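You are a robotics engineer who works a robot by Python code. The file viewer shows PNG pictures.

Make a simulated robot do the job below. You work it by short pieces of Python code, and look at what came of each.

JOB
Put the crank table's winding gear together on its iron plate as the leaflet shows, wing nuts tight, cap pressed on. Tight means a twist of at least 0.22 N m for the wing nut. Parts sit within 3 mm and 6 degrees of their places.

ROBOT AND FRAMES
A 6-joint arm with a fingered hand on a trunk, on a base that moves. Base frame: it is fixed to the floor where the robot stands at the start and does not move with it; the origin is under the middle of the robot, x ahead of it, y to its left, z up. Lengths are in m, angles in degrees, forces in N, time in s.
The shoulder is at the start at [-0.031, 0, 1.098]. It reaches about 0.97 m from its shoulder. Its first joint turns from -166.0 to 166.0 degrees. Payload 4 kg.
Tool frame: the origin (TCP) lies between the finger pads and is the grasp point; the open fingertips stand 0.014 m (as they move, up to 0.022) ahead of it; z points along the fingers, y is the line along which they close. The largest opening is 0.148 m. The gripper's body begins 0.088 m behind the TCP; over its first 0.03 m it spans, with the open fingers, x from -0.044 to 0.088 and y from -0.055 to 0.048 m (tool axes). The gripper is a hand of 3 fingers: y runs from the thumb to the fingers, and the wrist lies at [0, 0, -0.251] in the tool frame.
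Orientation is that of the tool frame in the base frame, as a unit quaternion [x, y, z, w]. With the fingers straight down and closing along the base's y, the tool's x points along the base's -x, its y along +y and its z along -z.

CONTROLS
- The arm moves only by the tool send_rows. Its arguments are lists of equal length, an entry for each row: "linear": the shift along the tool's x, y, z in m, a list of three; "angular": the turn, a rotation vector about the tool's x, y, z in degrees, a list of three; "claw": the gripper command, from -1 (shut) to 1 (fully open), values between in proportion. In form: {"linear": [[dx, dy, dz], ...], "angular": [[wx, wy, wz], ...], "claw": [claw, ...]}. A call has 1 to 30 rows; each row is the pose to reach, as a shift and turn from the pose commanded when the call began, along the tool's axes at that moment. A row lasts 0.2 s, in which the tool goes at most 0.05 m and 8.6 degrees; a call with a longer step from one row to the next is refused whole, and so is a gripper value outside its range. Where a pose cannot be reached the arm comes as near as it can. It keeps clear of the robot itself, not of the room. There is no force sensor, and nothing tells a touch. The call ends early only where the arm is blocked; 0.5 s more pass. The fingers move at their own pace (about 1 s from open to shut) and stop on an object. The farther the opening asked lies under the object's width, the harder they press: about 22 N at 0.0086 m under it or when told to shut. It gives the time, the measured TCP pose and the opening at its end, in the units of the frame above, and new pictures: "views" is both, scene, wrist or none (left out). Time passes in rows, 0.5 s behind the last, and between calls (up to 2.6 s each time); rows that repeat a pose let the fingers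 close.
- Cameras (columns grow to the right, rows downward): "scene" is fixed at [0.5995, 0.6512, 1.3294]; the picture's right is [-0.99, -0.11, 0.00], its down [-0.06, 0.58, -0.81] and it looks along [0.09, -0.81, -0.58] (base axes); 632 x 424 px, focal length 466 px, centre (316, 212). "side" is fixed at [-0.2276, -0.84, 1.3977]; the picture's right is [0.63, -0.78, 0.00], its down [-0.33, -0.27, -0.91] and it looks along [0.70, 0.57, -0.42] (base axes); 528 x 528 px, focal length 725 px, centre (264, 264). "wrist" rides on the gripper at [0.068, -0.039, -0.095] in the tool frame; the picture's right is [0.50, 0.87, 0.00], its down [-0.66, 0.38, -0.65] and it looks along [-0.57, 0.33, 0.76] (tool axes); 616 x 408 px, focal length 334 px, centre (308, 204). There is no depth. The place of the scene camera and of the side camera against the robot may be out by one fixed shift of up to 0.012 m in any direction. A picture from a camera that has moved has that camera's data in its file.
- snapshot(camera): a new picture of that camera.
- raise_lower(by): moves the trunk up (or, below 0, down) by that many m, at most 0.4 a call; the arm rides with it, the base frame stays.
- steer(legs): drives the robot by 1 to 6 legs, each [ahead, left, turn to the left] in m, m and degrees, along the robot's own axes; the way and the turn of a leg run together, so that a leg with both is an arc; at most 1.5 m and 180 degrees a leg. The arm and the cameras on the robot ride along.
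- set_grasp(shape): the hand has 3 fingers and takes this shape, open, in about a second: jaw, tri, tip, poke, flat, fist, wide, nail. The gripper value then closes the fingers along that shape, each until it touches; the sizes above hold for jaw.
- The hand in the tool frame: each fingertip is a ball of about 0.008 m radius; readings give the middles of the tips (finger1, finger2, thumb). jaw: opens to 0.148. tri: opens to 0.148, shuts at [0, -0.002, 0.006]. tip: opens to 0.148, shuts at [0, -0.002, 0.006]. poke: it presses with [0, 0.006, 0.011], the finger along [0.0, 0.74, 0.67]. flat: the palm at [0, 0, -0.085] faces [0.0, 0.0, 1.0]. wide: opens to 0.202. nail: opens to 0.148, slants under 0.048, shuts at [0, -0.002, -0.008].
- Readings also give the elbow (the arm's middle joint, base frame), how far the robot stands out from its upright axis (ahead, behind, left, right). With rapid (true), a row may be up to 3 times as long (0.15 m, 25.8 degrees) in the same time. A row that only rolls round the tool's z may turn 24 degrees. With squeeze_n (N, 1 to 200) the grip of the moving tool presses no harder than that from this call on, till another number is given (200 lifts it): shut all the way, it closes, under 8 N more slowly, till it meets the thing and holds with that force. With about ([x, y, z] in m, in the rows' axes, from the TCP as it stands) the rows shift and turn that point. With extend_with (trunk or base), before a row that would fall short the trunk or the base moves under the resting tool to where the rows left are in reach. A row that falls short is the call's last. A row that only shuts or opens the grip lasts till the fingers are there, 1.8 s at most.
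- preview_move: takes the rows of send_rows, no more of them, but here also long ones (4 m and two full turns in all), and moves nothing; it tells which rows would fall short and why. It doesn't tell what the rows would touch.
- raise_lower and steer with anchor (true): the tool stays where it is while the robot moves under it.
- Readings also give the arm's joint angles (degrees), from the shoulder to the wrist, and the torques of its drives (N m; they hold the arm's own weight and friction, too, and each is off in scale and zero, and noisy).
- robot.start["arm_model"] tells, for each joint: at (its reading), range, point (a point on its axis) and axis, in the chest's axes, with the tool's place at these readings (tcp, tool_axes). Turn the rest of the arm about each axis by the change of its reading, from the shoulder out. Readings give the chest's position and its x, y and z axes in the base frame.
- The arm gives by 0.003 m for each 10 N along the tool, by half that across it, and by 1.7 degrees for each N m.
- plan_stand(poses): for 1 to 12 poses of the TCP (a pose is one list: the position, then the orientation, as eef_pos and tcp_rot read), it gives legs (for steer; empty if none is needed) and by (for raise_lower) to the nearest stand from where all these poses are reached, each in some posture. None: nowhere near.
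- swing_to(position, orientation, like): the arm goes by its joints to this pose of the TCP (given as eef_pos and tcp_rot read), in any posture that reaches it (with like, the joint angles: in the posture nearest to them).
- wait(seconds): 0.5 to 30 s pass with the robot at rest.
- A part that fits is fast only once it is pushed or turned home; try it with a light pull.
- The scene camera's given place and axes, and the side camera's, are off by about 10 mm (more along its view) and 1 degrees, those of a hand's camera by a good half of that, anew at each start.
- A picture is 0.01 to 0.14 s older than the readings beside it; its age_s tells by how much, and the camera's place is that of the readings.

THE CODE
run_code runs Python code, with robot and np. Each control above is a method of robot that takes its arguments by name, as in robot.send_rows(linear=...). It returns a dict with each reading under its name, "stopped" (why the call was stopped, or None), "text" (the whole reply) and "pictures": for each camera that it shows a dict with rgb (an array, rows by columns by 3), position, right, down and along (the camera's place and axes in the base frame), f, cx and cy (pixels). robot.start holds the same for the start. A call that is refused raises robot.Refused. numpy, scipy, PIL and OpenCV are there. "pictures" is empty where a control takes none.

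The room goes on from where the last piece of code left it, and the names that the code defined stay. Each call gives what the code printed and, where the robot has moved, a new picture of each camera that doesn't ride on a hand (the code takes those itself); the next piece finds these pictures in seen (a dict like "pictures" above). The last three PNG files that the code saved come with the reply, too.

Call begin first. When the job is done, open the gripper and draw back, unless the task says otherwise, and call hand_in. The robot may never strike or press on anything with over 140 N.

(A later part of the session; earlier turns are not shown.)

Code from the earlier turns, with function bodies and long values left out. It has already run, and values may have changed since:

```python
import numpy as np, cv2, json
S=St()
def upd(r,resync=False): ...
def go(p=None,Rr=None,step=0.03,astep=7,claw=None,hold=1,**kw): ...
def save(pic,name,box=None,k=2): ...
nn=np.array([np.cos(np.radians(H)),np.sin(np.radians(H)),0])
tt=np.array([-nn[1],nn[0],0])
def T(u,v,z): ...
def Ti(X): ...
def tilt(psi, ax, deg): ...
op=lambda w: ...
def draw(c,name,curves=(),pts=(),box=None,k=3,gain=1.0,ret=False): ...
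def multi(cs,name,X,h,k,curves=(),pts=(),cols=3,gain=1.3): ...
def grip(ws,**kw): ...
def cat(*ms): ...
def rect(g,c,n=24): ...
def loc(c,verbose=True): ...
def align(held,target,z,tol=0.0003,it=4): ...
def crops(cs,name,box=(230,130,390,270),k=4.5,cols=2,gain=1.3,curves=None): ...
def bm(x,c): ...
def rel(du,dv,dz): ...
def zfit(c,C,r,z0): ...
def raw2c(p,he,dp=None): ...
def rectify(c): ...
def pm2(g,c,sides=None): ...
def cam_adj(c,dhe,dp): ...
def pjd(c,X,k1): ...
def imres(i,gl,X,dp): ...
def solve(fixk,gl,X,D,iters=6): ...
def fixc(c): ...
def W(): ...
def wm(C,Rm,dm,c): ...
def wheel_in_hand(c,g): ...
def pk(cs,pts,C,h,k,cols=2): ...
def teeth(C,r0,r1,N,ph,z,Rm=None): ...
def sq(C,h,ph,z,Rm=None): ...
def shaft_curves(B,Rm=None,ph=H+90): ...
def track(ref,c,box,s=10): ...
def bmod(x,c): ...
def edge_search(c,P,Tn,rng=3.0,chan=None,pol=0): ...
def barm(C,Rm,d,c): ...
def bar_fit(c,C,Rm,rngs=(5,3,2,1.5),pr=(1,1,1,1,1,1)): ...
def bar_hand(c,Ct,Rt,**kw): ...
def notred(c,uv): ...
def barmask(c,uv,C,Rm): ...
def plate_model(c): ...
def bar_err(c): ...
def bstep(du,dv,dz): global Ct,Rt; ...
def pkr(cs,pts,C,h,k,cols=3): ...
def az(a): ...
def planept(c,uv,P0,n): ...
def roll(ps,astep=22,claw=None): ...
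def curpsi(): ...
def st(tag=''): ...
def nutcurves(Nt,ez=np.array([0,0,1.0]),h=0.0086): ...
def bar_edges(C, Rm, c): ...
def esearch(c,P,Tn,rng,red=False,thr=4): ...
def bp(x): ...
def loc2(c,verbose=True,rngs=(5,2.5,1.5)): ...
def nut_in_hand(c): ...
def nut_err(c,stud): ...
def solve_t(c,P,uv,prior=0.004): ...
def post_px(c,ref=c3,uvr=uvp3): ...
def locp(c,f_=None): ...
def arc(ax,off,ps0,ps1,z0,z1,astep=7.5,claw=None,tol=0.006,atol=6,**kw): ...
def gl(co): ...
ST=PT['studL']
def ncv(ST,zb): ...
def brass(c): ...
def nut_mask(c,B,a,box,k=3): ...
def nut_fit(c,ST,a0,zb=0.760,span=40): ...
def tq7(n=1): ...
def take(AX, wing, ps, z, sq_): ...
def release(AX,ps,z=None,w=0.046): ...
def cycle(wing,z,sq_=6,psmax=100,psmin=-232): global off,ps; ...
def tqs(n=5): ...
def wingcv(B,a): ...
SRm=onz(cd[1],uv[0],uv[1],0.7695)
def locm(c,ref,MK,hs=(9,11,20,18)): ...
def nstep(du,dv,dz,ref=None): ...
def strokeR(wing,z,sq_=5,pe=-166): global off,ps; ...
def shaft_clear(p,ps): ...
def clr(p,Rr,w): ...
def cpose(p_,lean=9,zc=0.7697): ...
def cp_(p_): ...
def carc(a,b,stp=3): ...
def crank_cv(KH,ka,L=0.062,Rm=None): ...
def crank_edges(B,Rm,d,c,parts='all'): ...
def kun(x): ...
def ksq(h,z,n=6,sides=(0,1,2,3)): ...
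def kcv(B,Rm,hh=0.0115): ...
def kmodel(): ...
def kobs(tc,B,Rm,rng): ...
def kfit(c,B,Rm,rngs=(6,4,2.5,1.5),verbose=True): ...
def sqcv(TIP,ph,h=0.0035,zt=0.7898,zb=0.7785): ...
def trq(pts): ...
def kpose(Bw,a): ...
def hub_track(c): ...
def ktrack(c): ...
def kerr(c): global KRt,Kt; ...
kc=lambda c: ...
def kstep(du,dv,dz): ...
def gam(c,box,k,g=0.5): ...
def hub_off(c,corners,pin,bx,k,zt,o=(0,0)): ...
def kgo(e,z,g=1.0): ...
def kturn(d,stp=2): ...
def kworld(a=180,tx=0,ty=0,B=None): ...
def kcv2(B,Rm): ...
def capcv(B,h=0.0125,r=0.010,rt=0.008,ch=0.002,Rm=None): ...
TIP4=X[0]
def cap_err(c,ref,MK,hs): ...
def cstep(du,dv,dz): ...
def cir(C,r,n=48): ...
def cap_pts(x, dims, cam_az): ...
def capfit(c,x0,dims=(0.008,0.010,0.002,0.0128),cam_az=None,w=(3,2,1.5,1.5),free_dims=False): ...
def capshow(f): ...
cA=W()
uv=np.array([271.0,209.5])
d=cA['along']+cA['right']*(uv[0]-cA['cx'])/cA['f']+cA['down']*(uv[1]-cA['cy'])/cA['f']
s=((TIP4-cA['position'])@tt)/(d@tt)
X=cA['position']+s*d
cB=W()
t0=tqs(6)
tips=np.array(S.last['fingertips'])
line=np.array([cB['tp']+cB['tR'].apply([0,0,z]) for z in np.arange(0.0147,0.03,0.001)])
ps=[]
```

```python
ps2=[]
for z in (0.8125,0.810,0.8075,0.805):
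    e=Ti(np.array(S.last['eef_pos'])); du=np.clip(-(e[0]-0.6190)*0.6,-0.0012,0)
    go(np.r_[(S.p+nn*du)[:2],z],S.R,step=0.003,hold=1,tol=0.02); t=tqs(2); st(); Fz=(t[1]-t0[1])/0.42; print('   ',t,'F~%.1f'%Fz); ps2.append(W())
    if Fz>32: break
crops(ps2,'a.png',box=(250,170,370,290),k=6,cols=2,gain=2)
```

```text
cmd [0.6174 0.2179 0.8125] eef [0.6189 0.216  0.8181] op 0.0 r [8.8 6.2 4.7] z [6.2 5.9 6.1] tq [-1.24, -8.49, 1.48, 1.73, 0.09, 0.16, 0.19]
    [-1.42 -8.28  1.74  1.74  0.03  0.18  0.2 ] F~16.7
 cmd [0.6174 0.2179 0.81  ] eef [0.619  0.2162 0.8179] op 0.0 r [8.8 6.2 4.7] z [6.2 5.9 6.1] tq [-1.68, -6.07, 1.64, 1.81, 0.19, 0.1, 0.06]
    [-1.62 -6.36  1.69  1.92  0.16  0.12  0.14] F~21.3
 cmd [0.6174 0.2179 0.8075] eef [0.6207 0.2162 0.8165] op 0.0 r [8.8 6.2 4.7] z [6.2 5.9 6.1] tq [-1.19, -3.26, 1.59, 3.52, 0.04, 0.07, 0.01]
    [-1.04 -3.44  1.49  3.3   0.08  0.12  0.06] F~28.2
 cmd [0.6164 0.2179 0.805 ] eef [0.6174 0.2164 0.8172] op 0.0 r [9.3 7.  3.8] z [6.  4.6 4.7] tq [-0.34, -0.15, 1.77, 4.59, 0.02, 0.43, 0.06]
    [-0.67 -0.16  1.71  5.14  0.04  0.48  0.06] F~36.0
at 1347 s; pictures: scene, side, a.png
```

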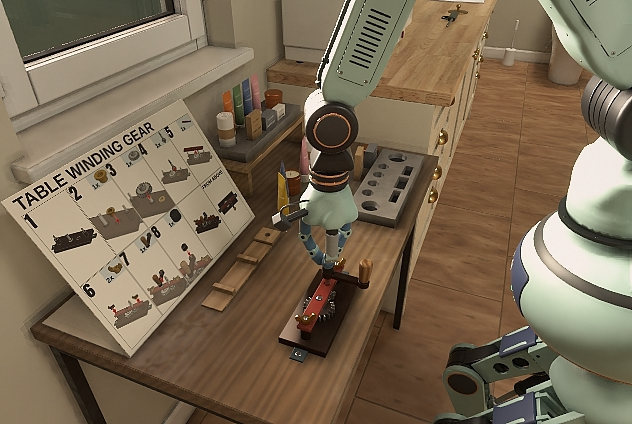

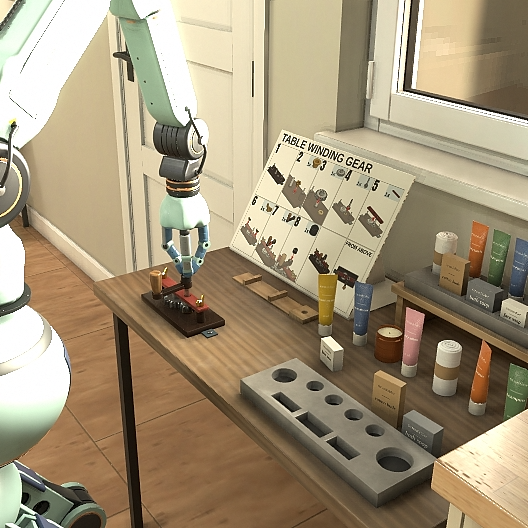

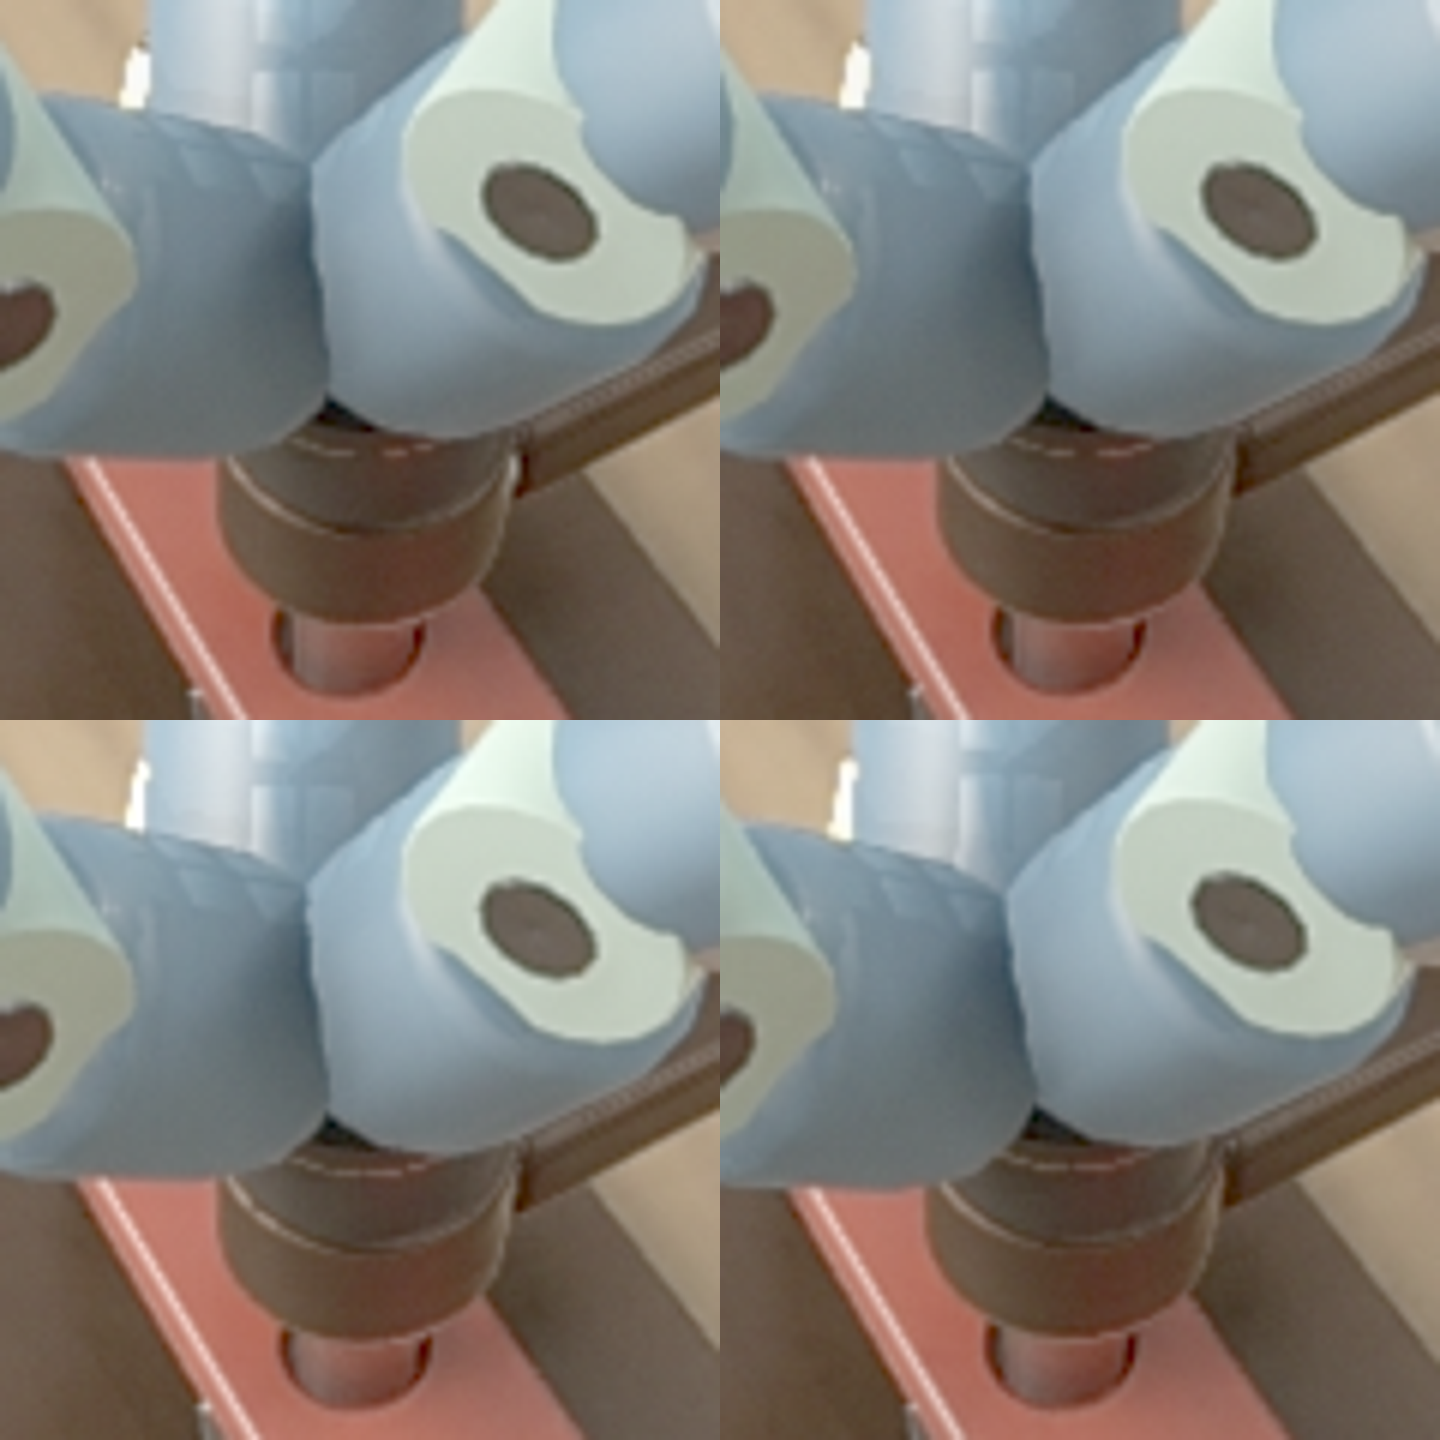

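```python
go(T(0.6178,0.2179,0.820),S.R,step=0.004,hold=0,tol=0.02)
go(T(0.6178,0.2179,0.83),S.R,step=0.005,hold=1); cC=W()
go(T(0.6178,0.2179,0.89),S.R,step=0.025)
grip([0.09,0.09],squeeze_n=20)
go(T(0.595,0.285,0.89),tilt(-135.5,'p',-36))
go(T(0.595,0.285,0.825),S.R,step=0.02,hold=2); st()
cA2=W()
crops([cA,cA2],'a.png',box=(235,160,425,300),k=8,cols=1,gain=1.8)
```

```text
cmd [0.595 0.285 0.825] eef [0.5947 0.2828 0.8262] op 0.089 r [52.6 52.8 52.9] z [6.  6.2 6. ] tq [-2.75, -19.21, 1.81, -2.09, -0.38, 0.32, 0.22]
at 1355 s; pictures: scene, side
```

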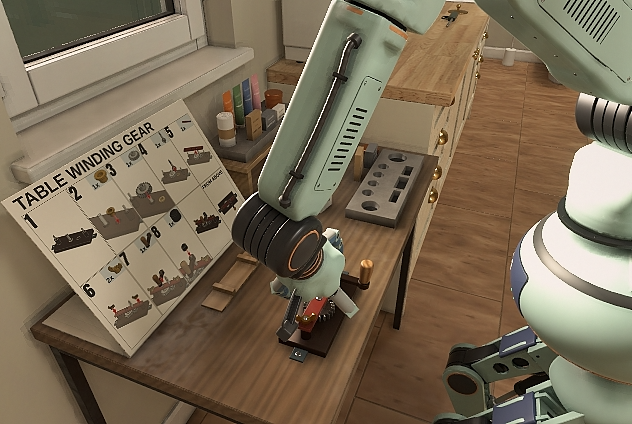

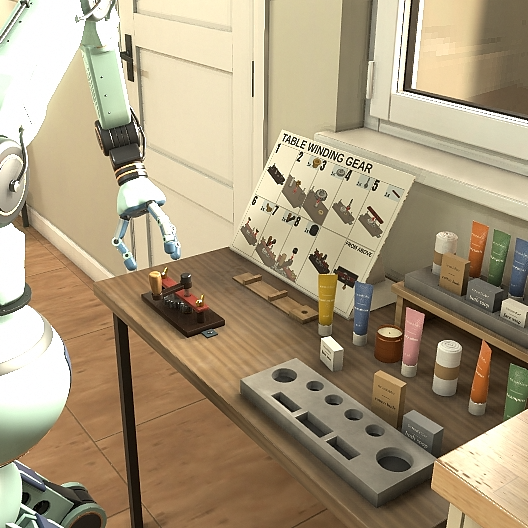

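```python
crops([cA,cA2],'b.png',box=(235,160,425,300),k=5,cols=2,gain=1.8)
multi([cA,cA2],'c.png',TIP4-[0,0,0.012],40,10,cols=2,gain=2)
```

```text
at 1355 s; pictures: b.png, c.png
```

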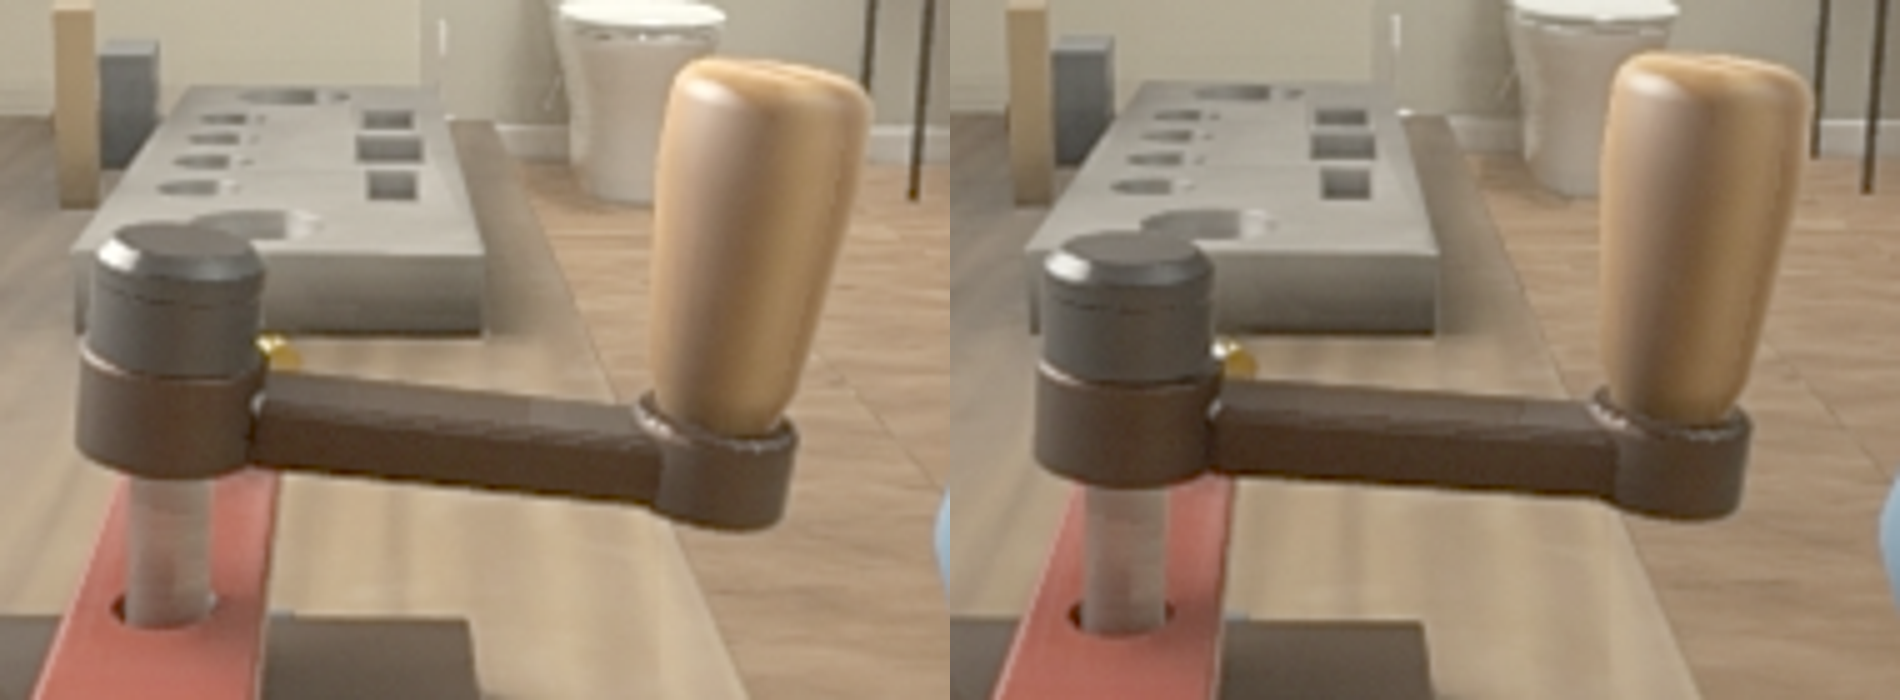

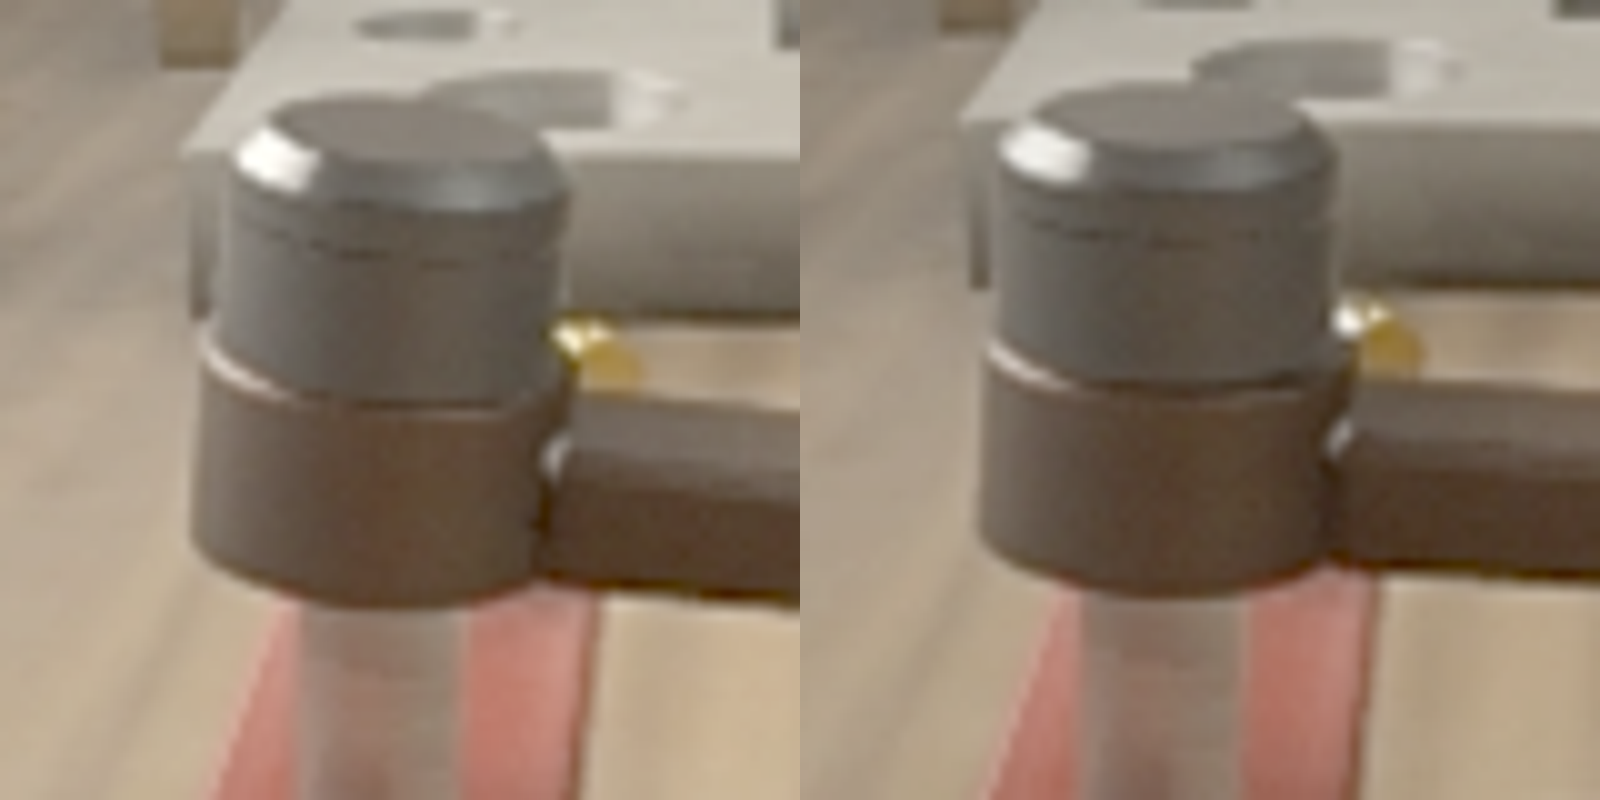

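```python
go(T(0.595,0.285,0.89),S.R,step=0.025)
go(T(0.6180,0.2178,0.89),-165.5,claw=op(0.036))
go(T(0.6180,0.2178,0.83),S.R,step=0.02,hold=0)
go(T(0.6180,0.2178,0.806),S.R,step=0.008,hold=2); st()
p0=W()
f=capfit(p0,np.r_[TIP4[:2]+nn[:2]*0.001,0.8035,0,0]); capshow(f)
e=p0['tR'].inv().apply(f['x'][:3]-p0['tp']); print('top in tool',np.round(e*1e3,1))
draw(p0,'a.png',capcv(f['B'],0.0128,Rm=f['Rm']),box=(240,140,380,290),k=6,gain=2)
```

```text
cmd [0.618  0.2178 0.806 ] eef [0.618  0.2154 0.8057] op 0.0362 r [26.1 25.4 26.2] z [5.2 6.2 5.9] tq [-0.68, -15.53, 2.06, -2.32, -0.11, -0.19, 0.12]
bottom-tip [ 0.6  1.7 -6.5] top-tip [-0.2  1.3  6.2] lean u,v [-3.4 -1.7] rms 0.56 n 52
top in tool [-1. -0.  2.]
at 1361 s; pictures: scene, side, a.png
```

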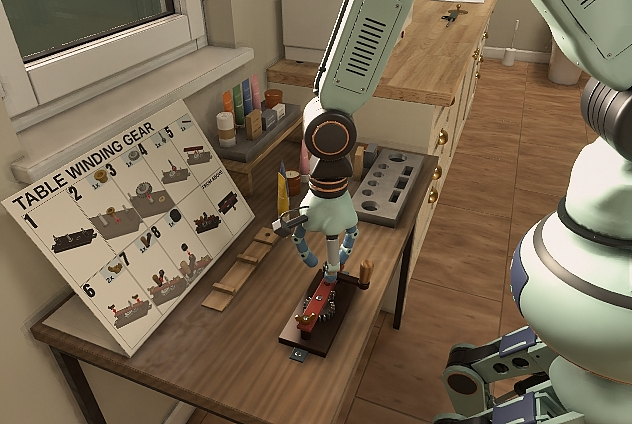

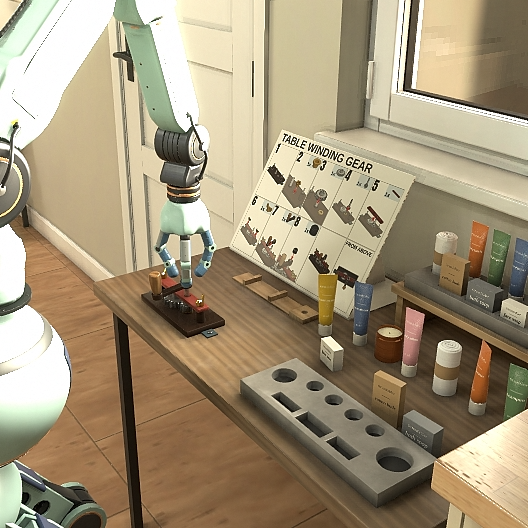

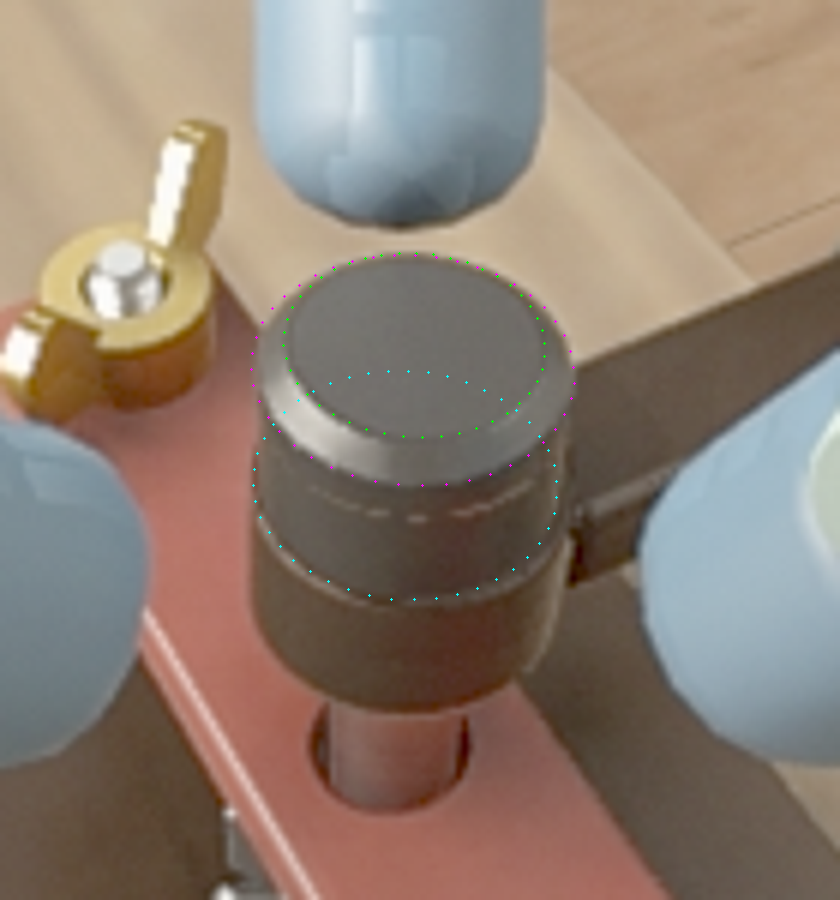

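```python
go(S.p+[0,0,-0.0015],S.R,hold=1)
grip([0.024,0.014,0.014,0.014,0.014],squeeze_n=1.5); st(); q0=W()
pz=S.p.copy()
go(S.p+[0,0,0.002],S.R,step=0.001,hold=1); st(); q1=W()
go(S.p+[0,0,0.002],S.R,step=0.001,hold=1); st(); q2=W()
crops([q0,q1,q2],'a.png',box=(265,170,355,290),k=7,cols=3,gain=2)
```

```text
cmd [0.618  0.2178 0.8045] eef [0.6184 0.2163 0.8047] op 0.0198 r [15.4 18.1 16.5] z [4.8 5.7 5.2] tq [-0.43, -16.28, 1.09, -2.47, -0.14, -0.27, 0.15]
 cmd [0.618  0.2178 0.8065] eef [0.6188 0.2156 0.806 ] op 0.0195 r [15.4 18.1 16.4] z [4.8 5.7 5.7] tq [-0.84, -17.31, 1.81, -2.69, -0.13, -0.34, 0.12]
 cmd [0.618  0.2178 0.8085] eef [0.6176 0.216  0.8067] op 0.0195 r [15.4 18.1 16.4] z [4.8 5.7 5.7] tq [-1.02, -16.94, 1.96, -2.07, -0.09, -0.16, 0.21]
at 1365 s; pictures: scene, side, a.png
```

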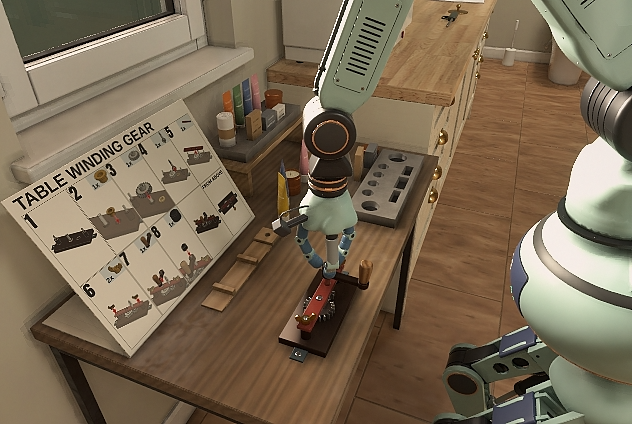

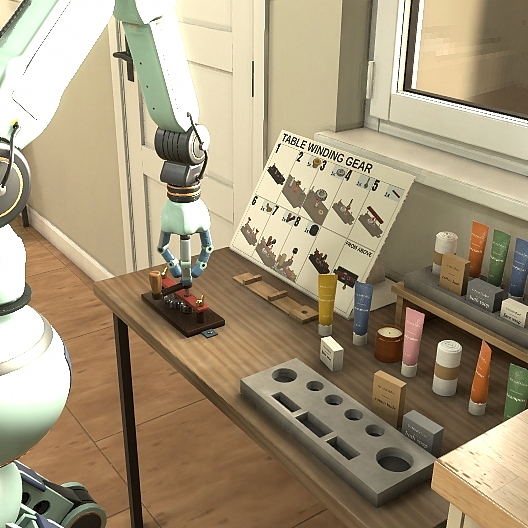

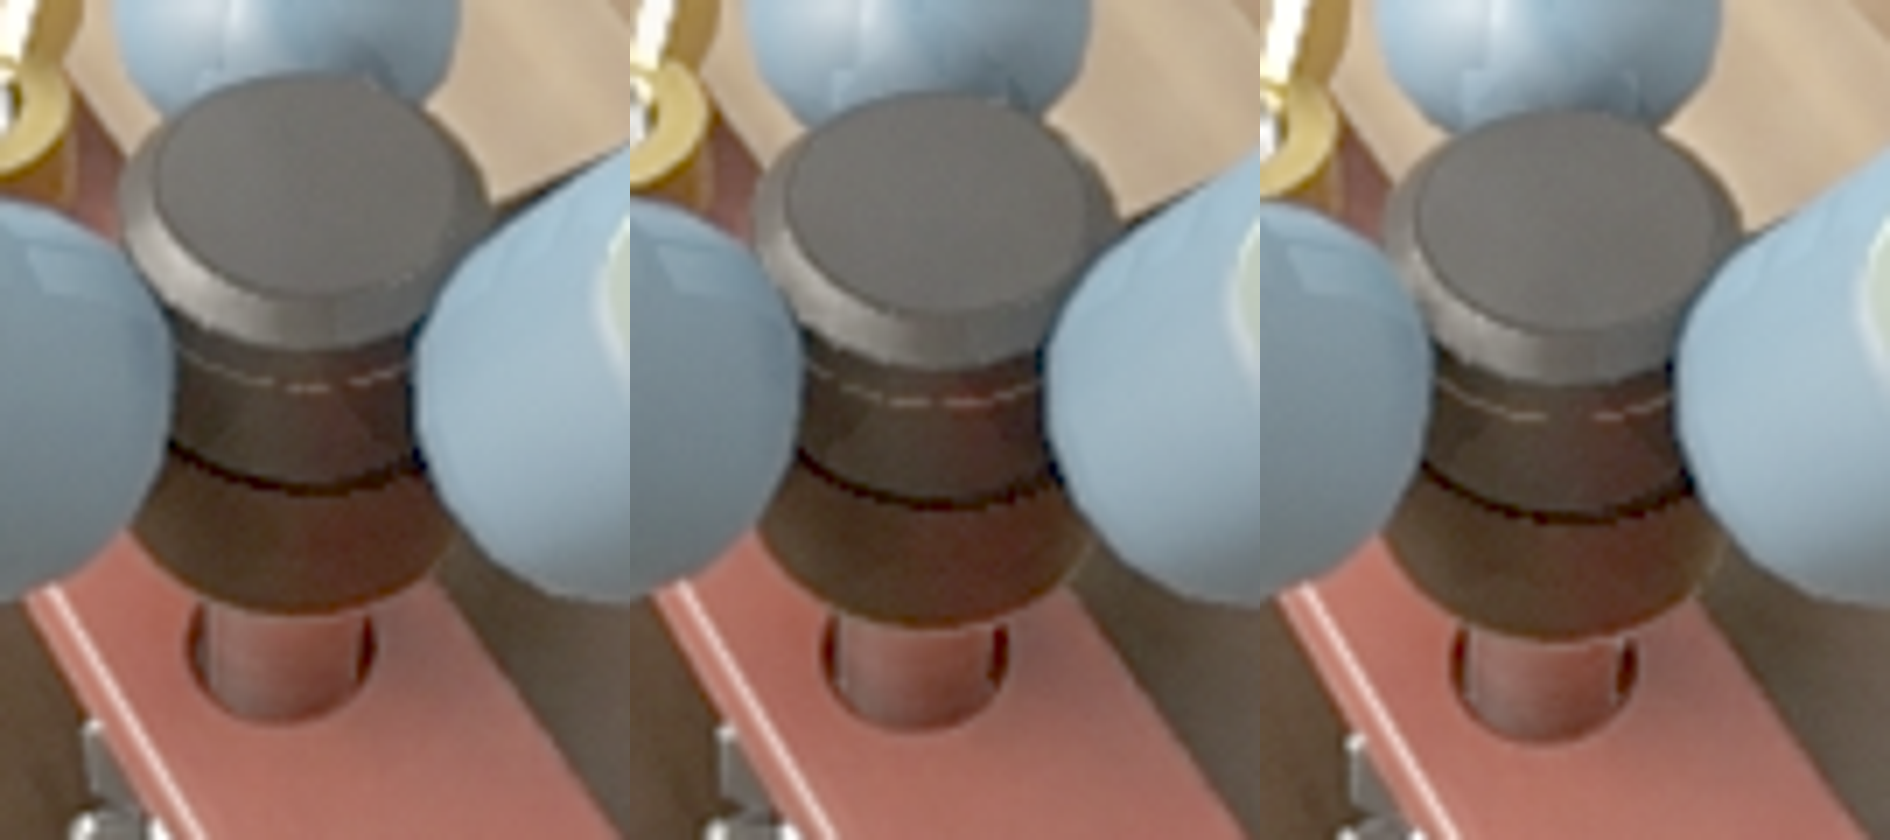

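```python
grip([0.028,0.036,0.036],squeeze_n=20)
go(S.p+[0,0,0.025],S.R,step=0.01,hold=0)
go(np.r_[S.p[:2],0.89],S.R,step=0.025)
grip([0.10,0.10])
go(T(0.595,0.285,0.89),tilt(-135.5,'p',-36))
go(T(0.595,0.285,0.825),S.R,step=0.02,hold=2); st()
cA3=W()
crops([cA2,cA3],'b.png',box=(235,160,425,300),k=5,cols=2,gain=1.8)
go(T(0.595,0.285,0.90),S.R,step=0.025)
```

```text
 cmd [0.595 0.285 0.825] eef [0.5942 0.2818 0.8237] op 0.0985 r [57.5 57.3 58.2] z [5.9 6.8 6.3] tq [-1.76, -18.84, 1.89, -2.45, -0.37, 0.38, 0.13]
at 1375 s; pictures: scene, side, b.png
```

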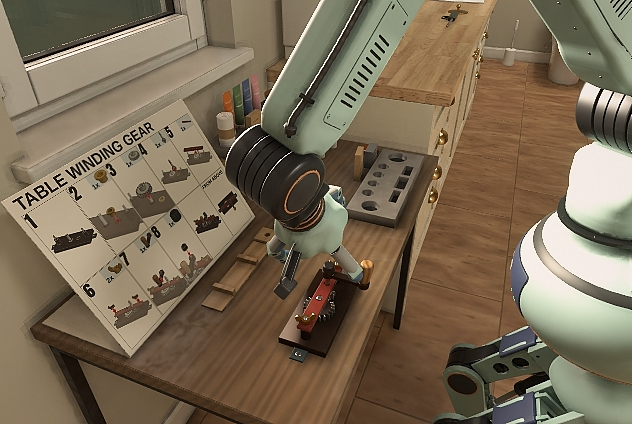

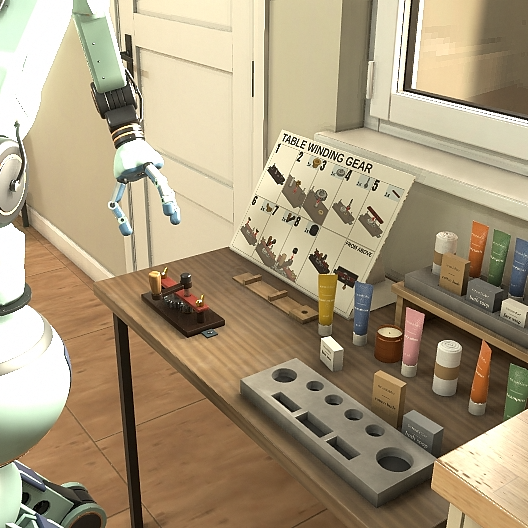

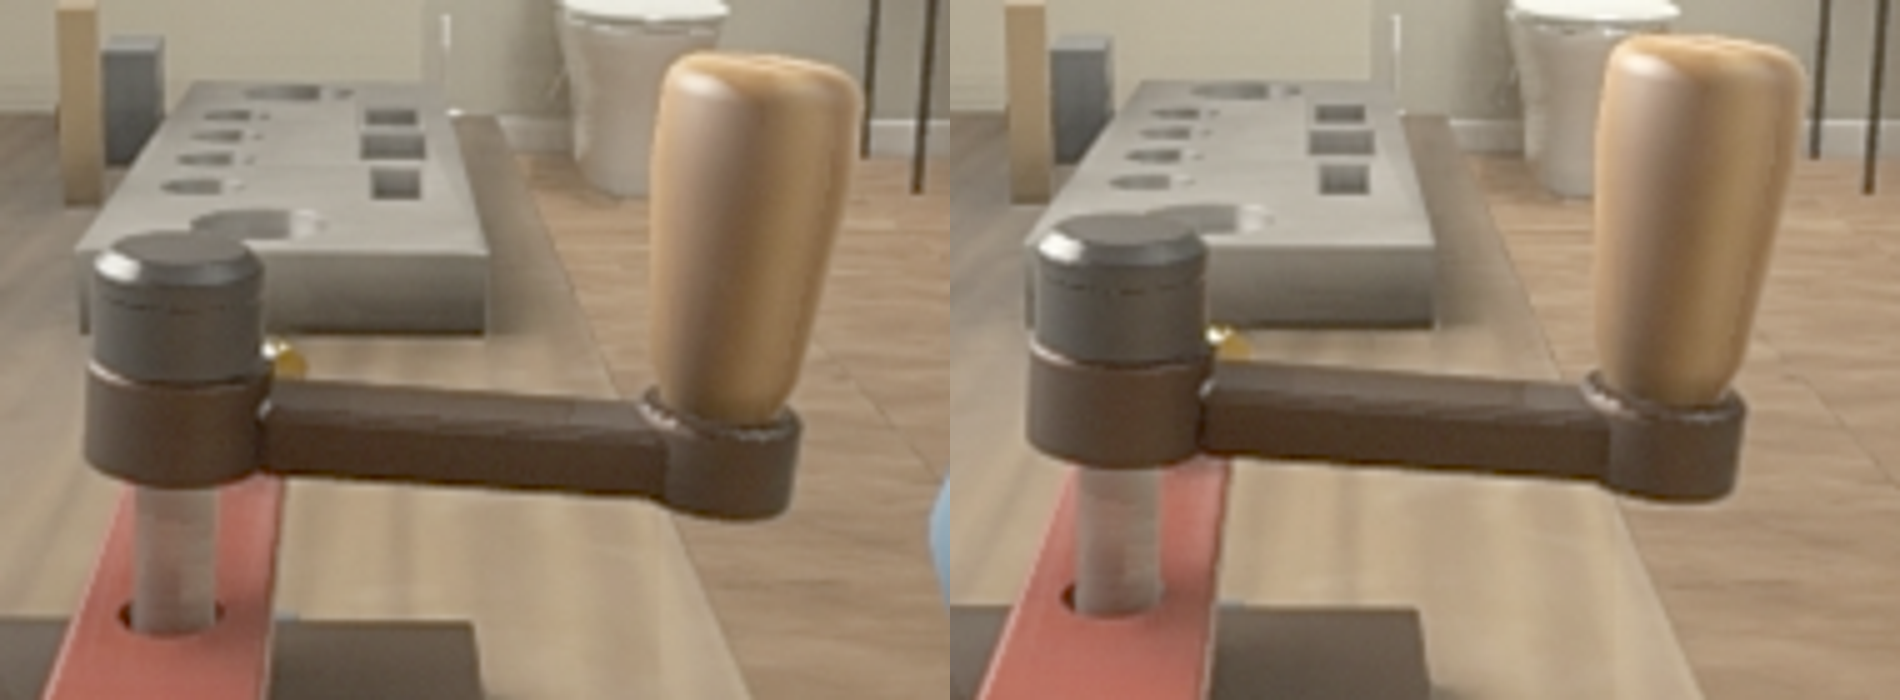

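```python
go(T(0.618,0.30,0.90),-165.5)
go(T(0.618,0.30,0.86),S.R,hold=2); n1=W()
print('left',nut_fit(n1,ST,30.4))
go(T(0.61,0.19,0.87),-200,hold=2); n2=W()
print('right',nut_fit(n2,SRm,37.4))
save(n1,'a.png',None,2); save(n2,'b.png',None,2)
```

```text
left (np.float64(30.7), np.float64(0.7577), np.float64(-0.12), np.float64(0.6))
right (np.float64(35.7), np.float64(0.7585), np.float64(-0.24), np.float64(0.63))
at 1379 s; pictures: scene, side, a.png, b.png
```

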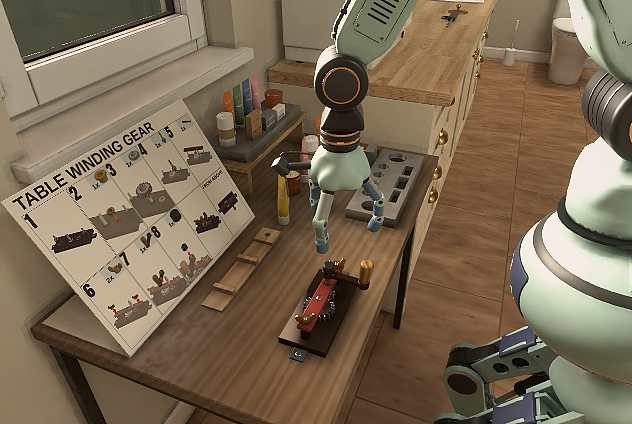

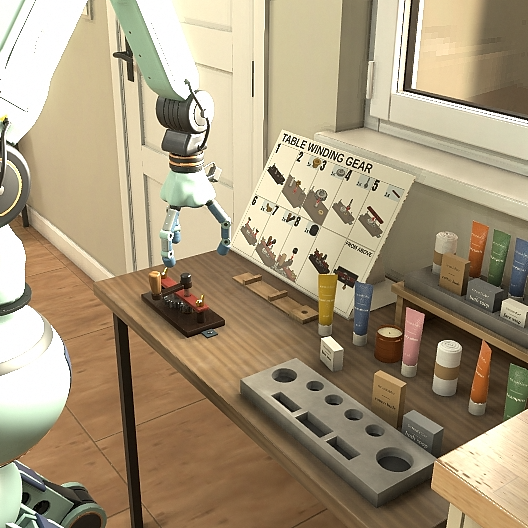

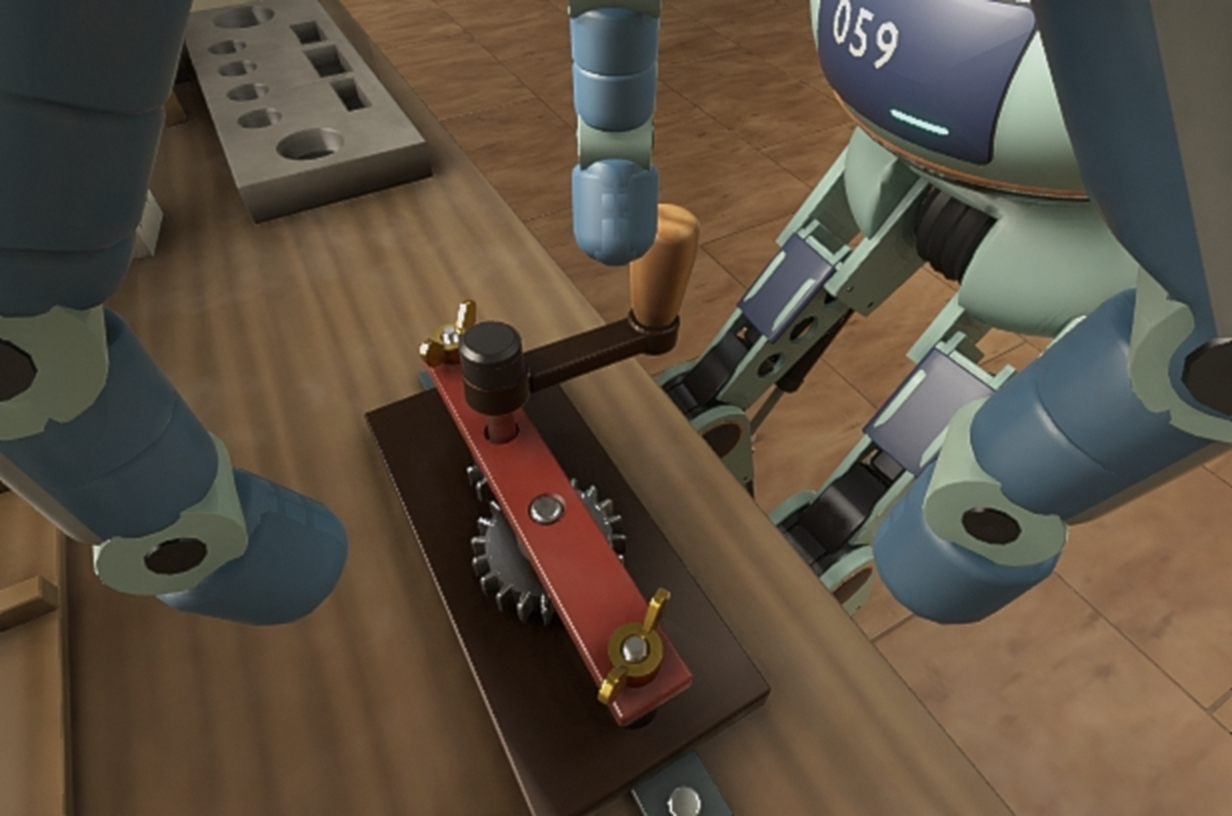

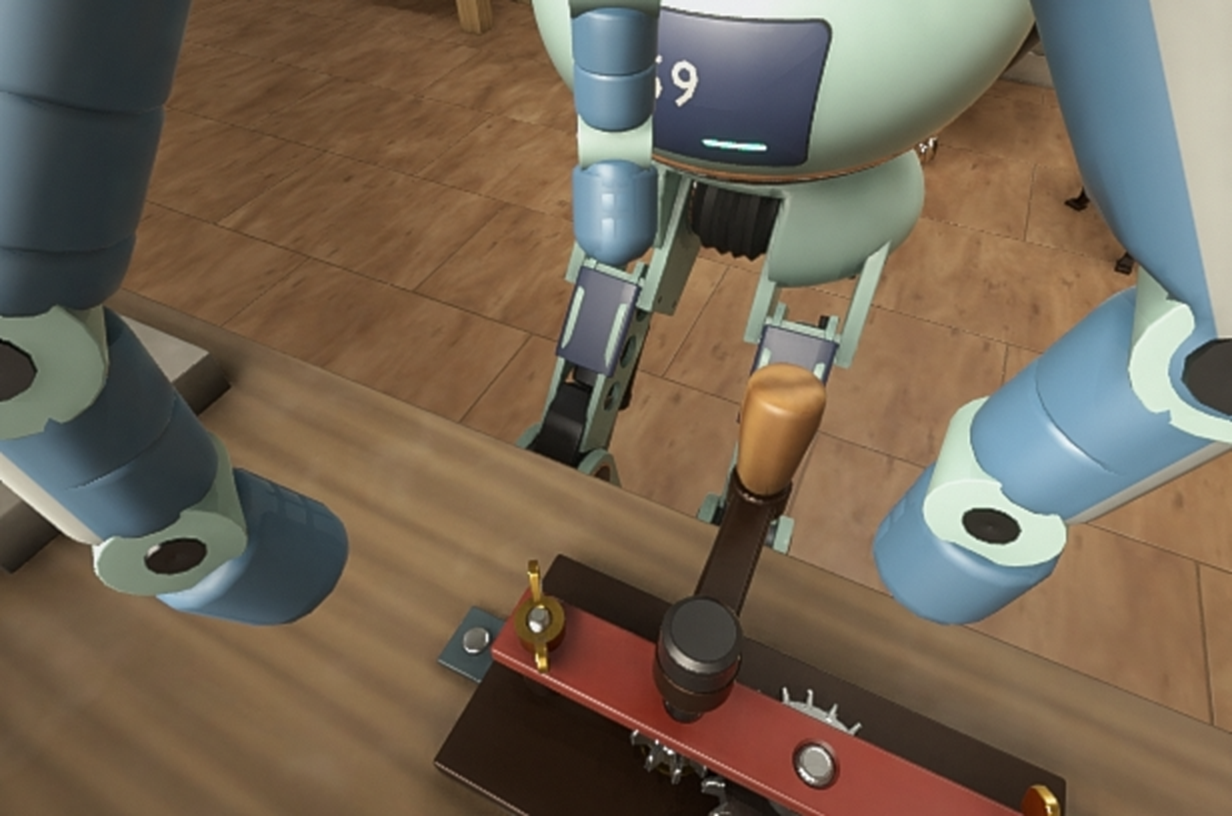

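```python
go(T(0.63,0.24,0.93),S.R)
roll(-45.5)
grip([0.148,0.148])
go(T(0.60,0.24,0.88),S.R,hold=2); v1=W()
go(T(0.62,0.24,0.93),S.R,hold=0)
go(T(0.72,0.24,0.92),tilt(-45.5,'p',-22),hold=2); v2=W()
save(v1,'a.png',None,2.5); save(v2,'b.png',None,3)
```

```text
at 1386 s; pictures: scene, side, a.png, b.png
```

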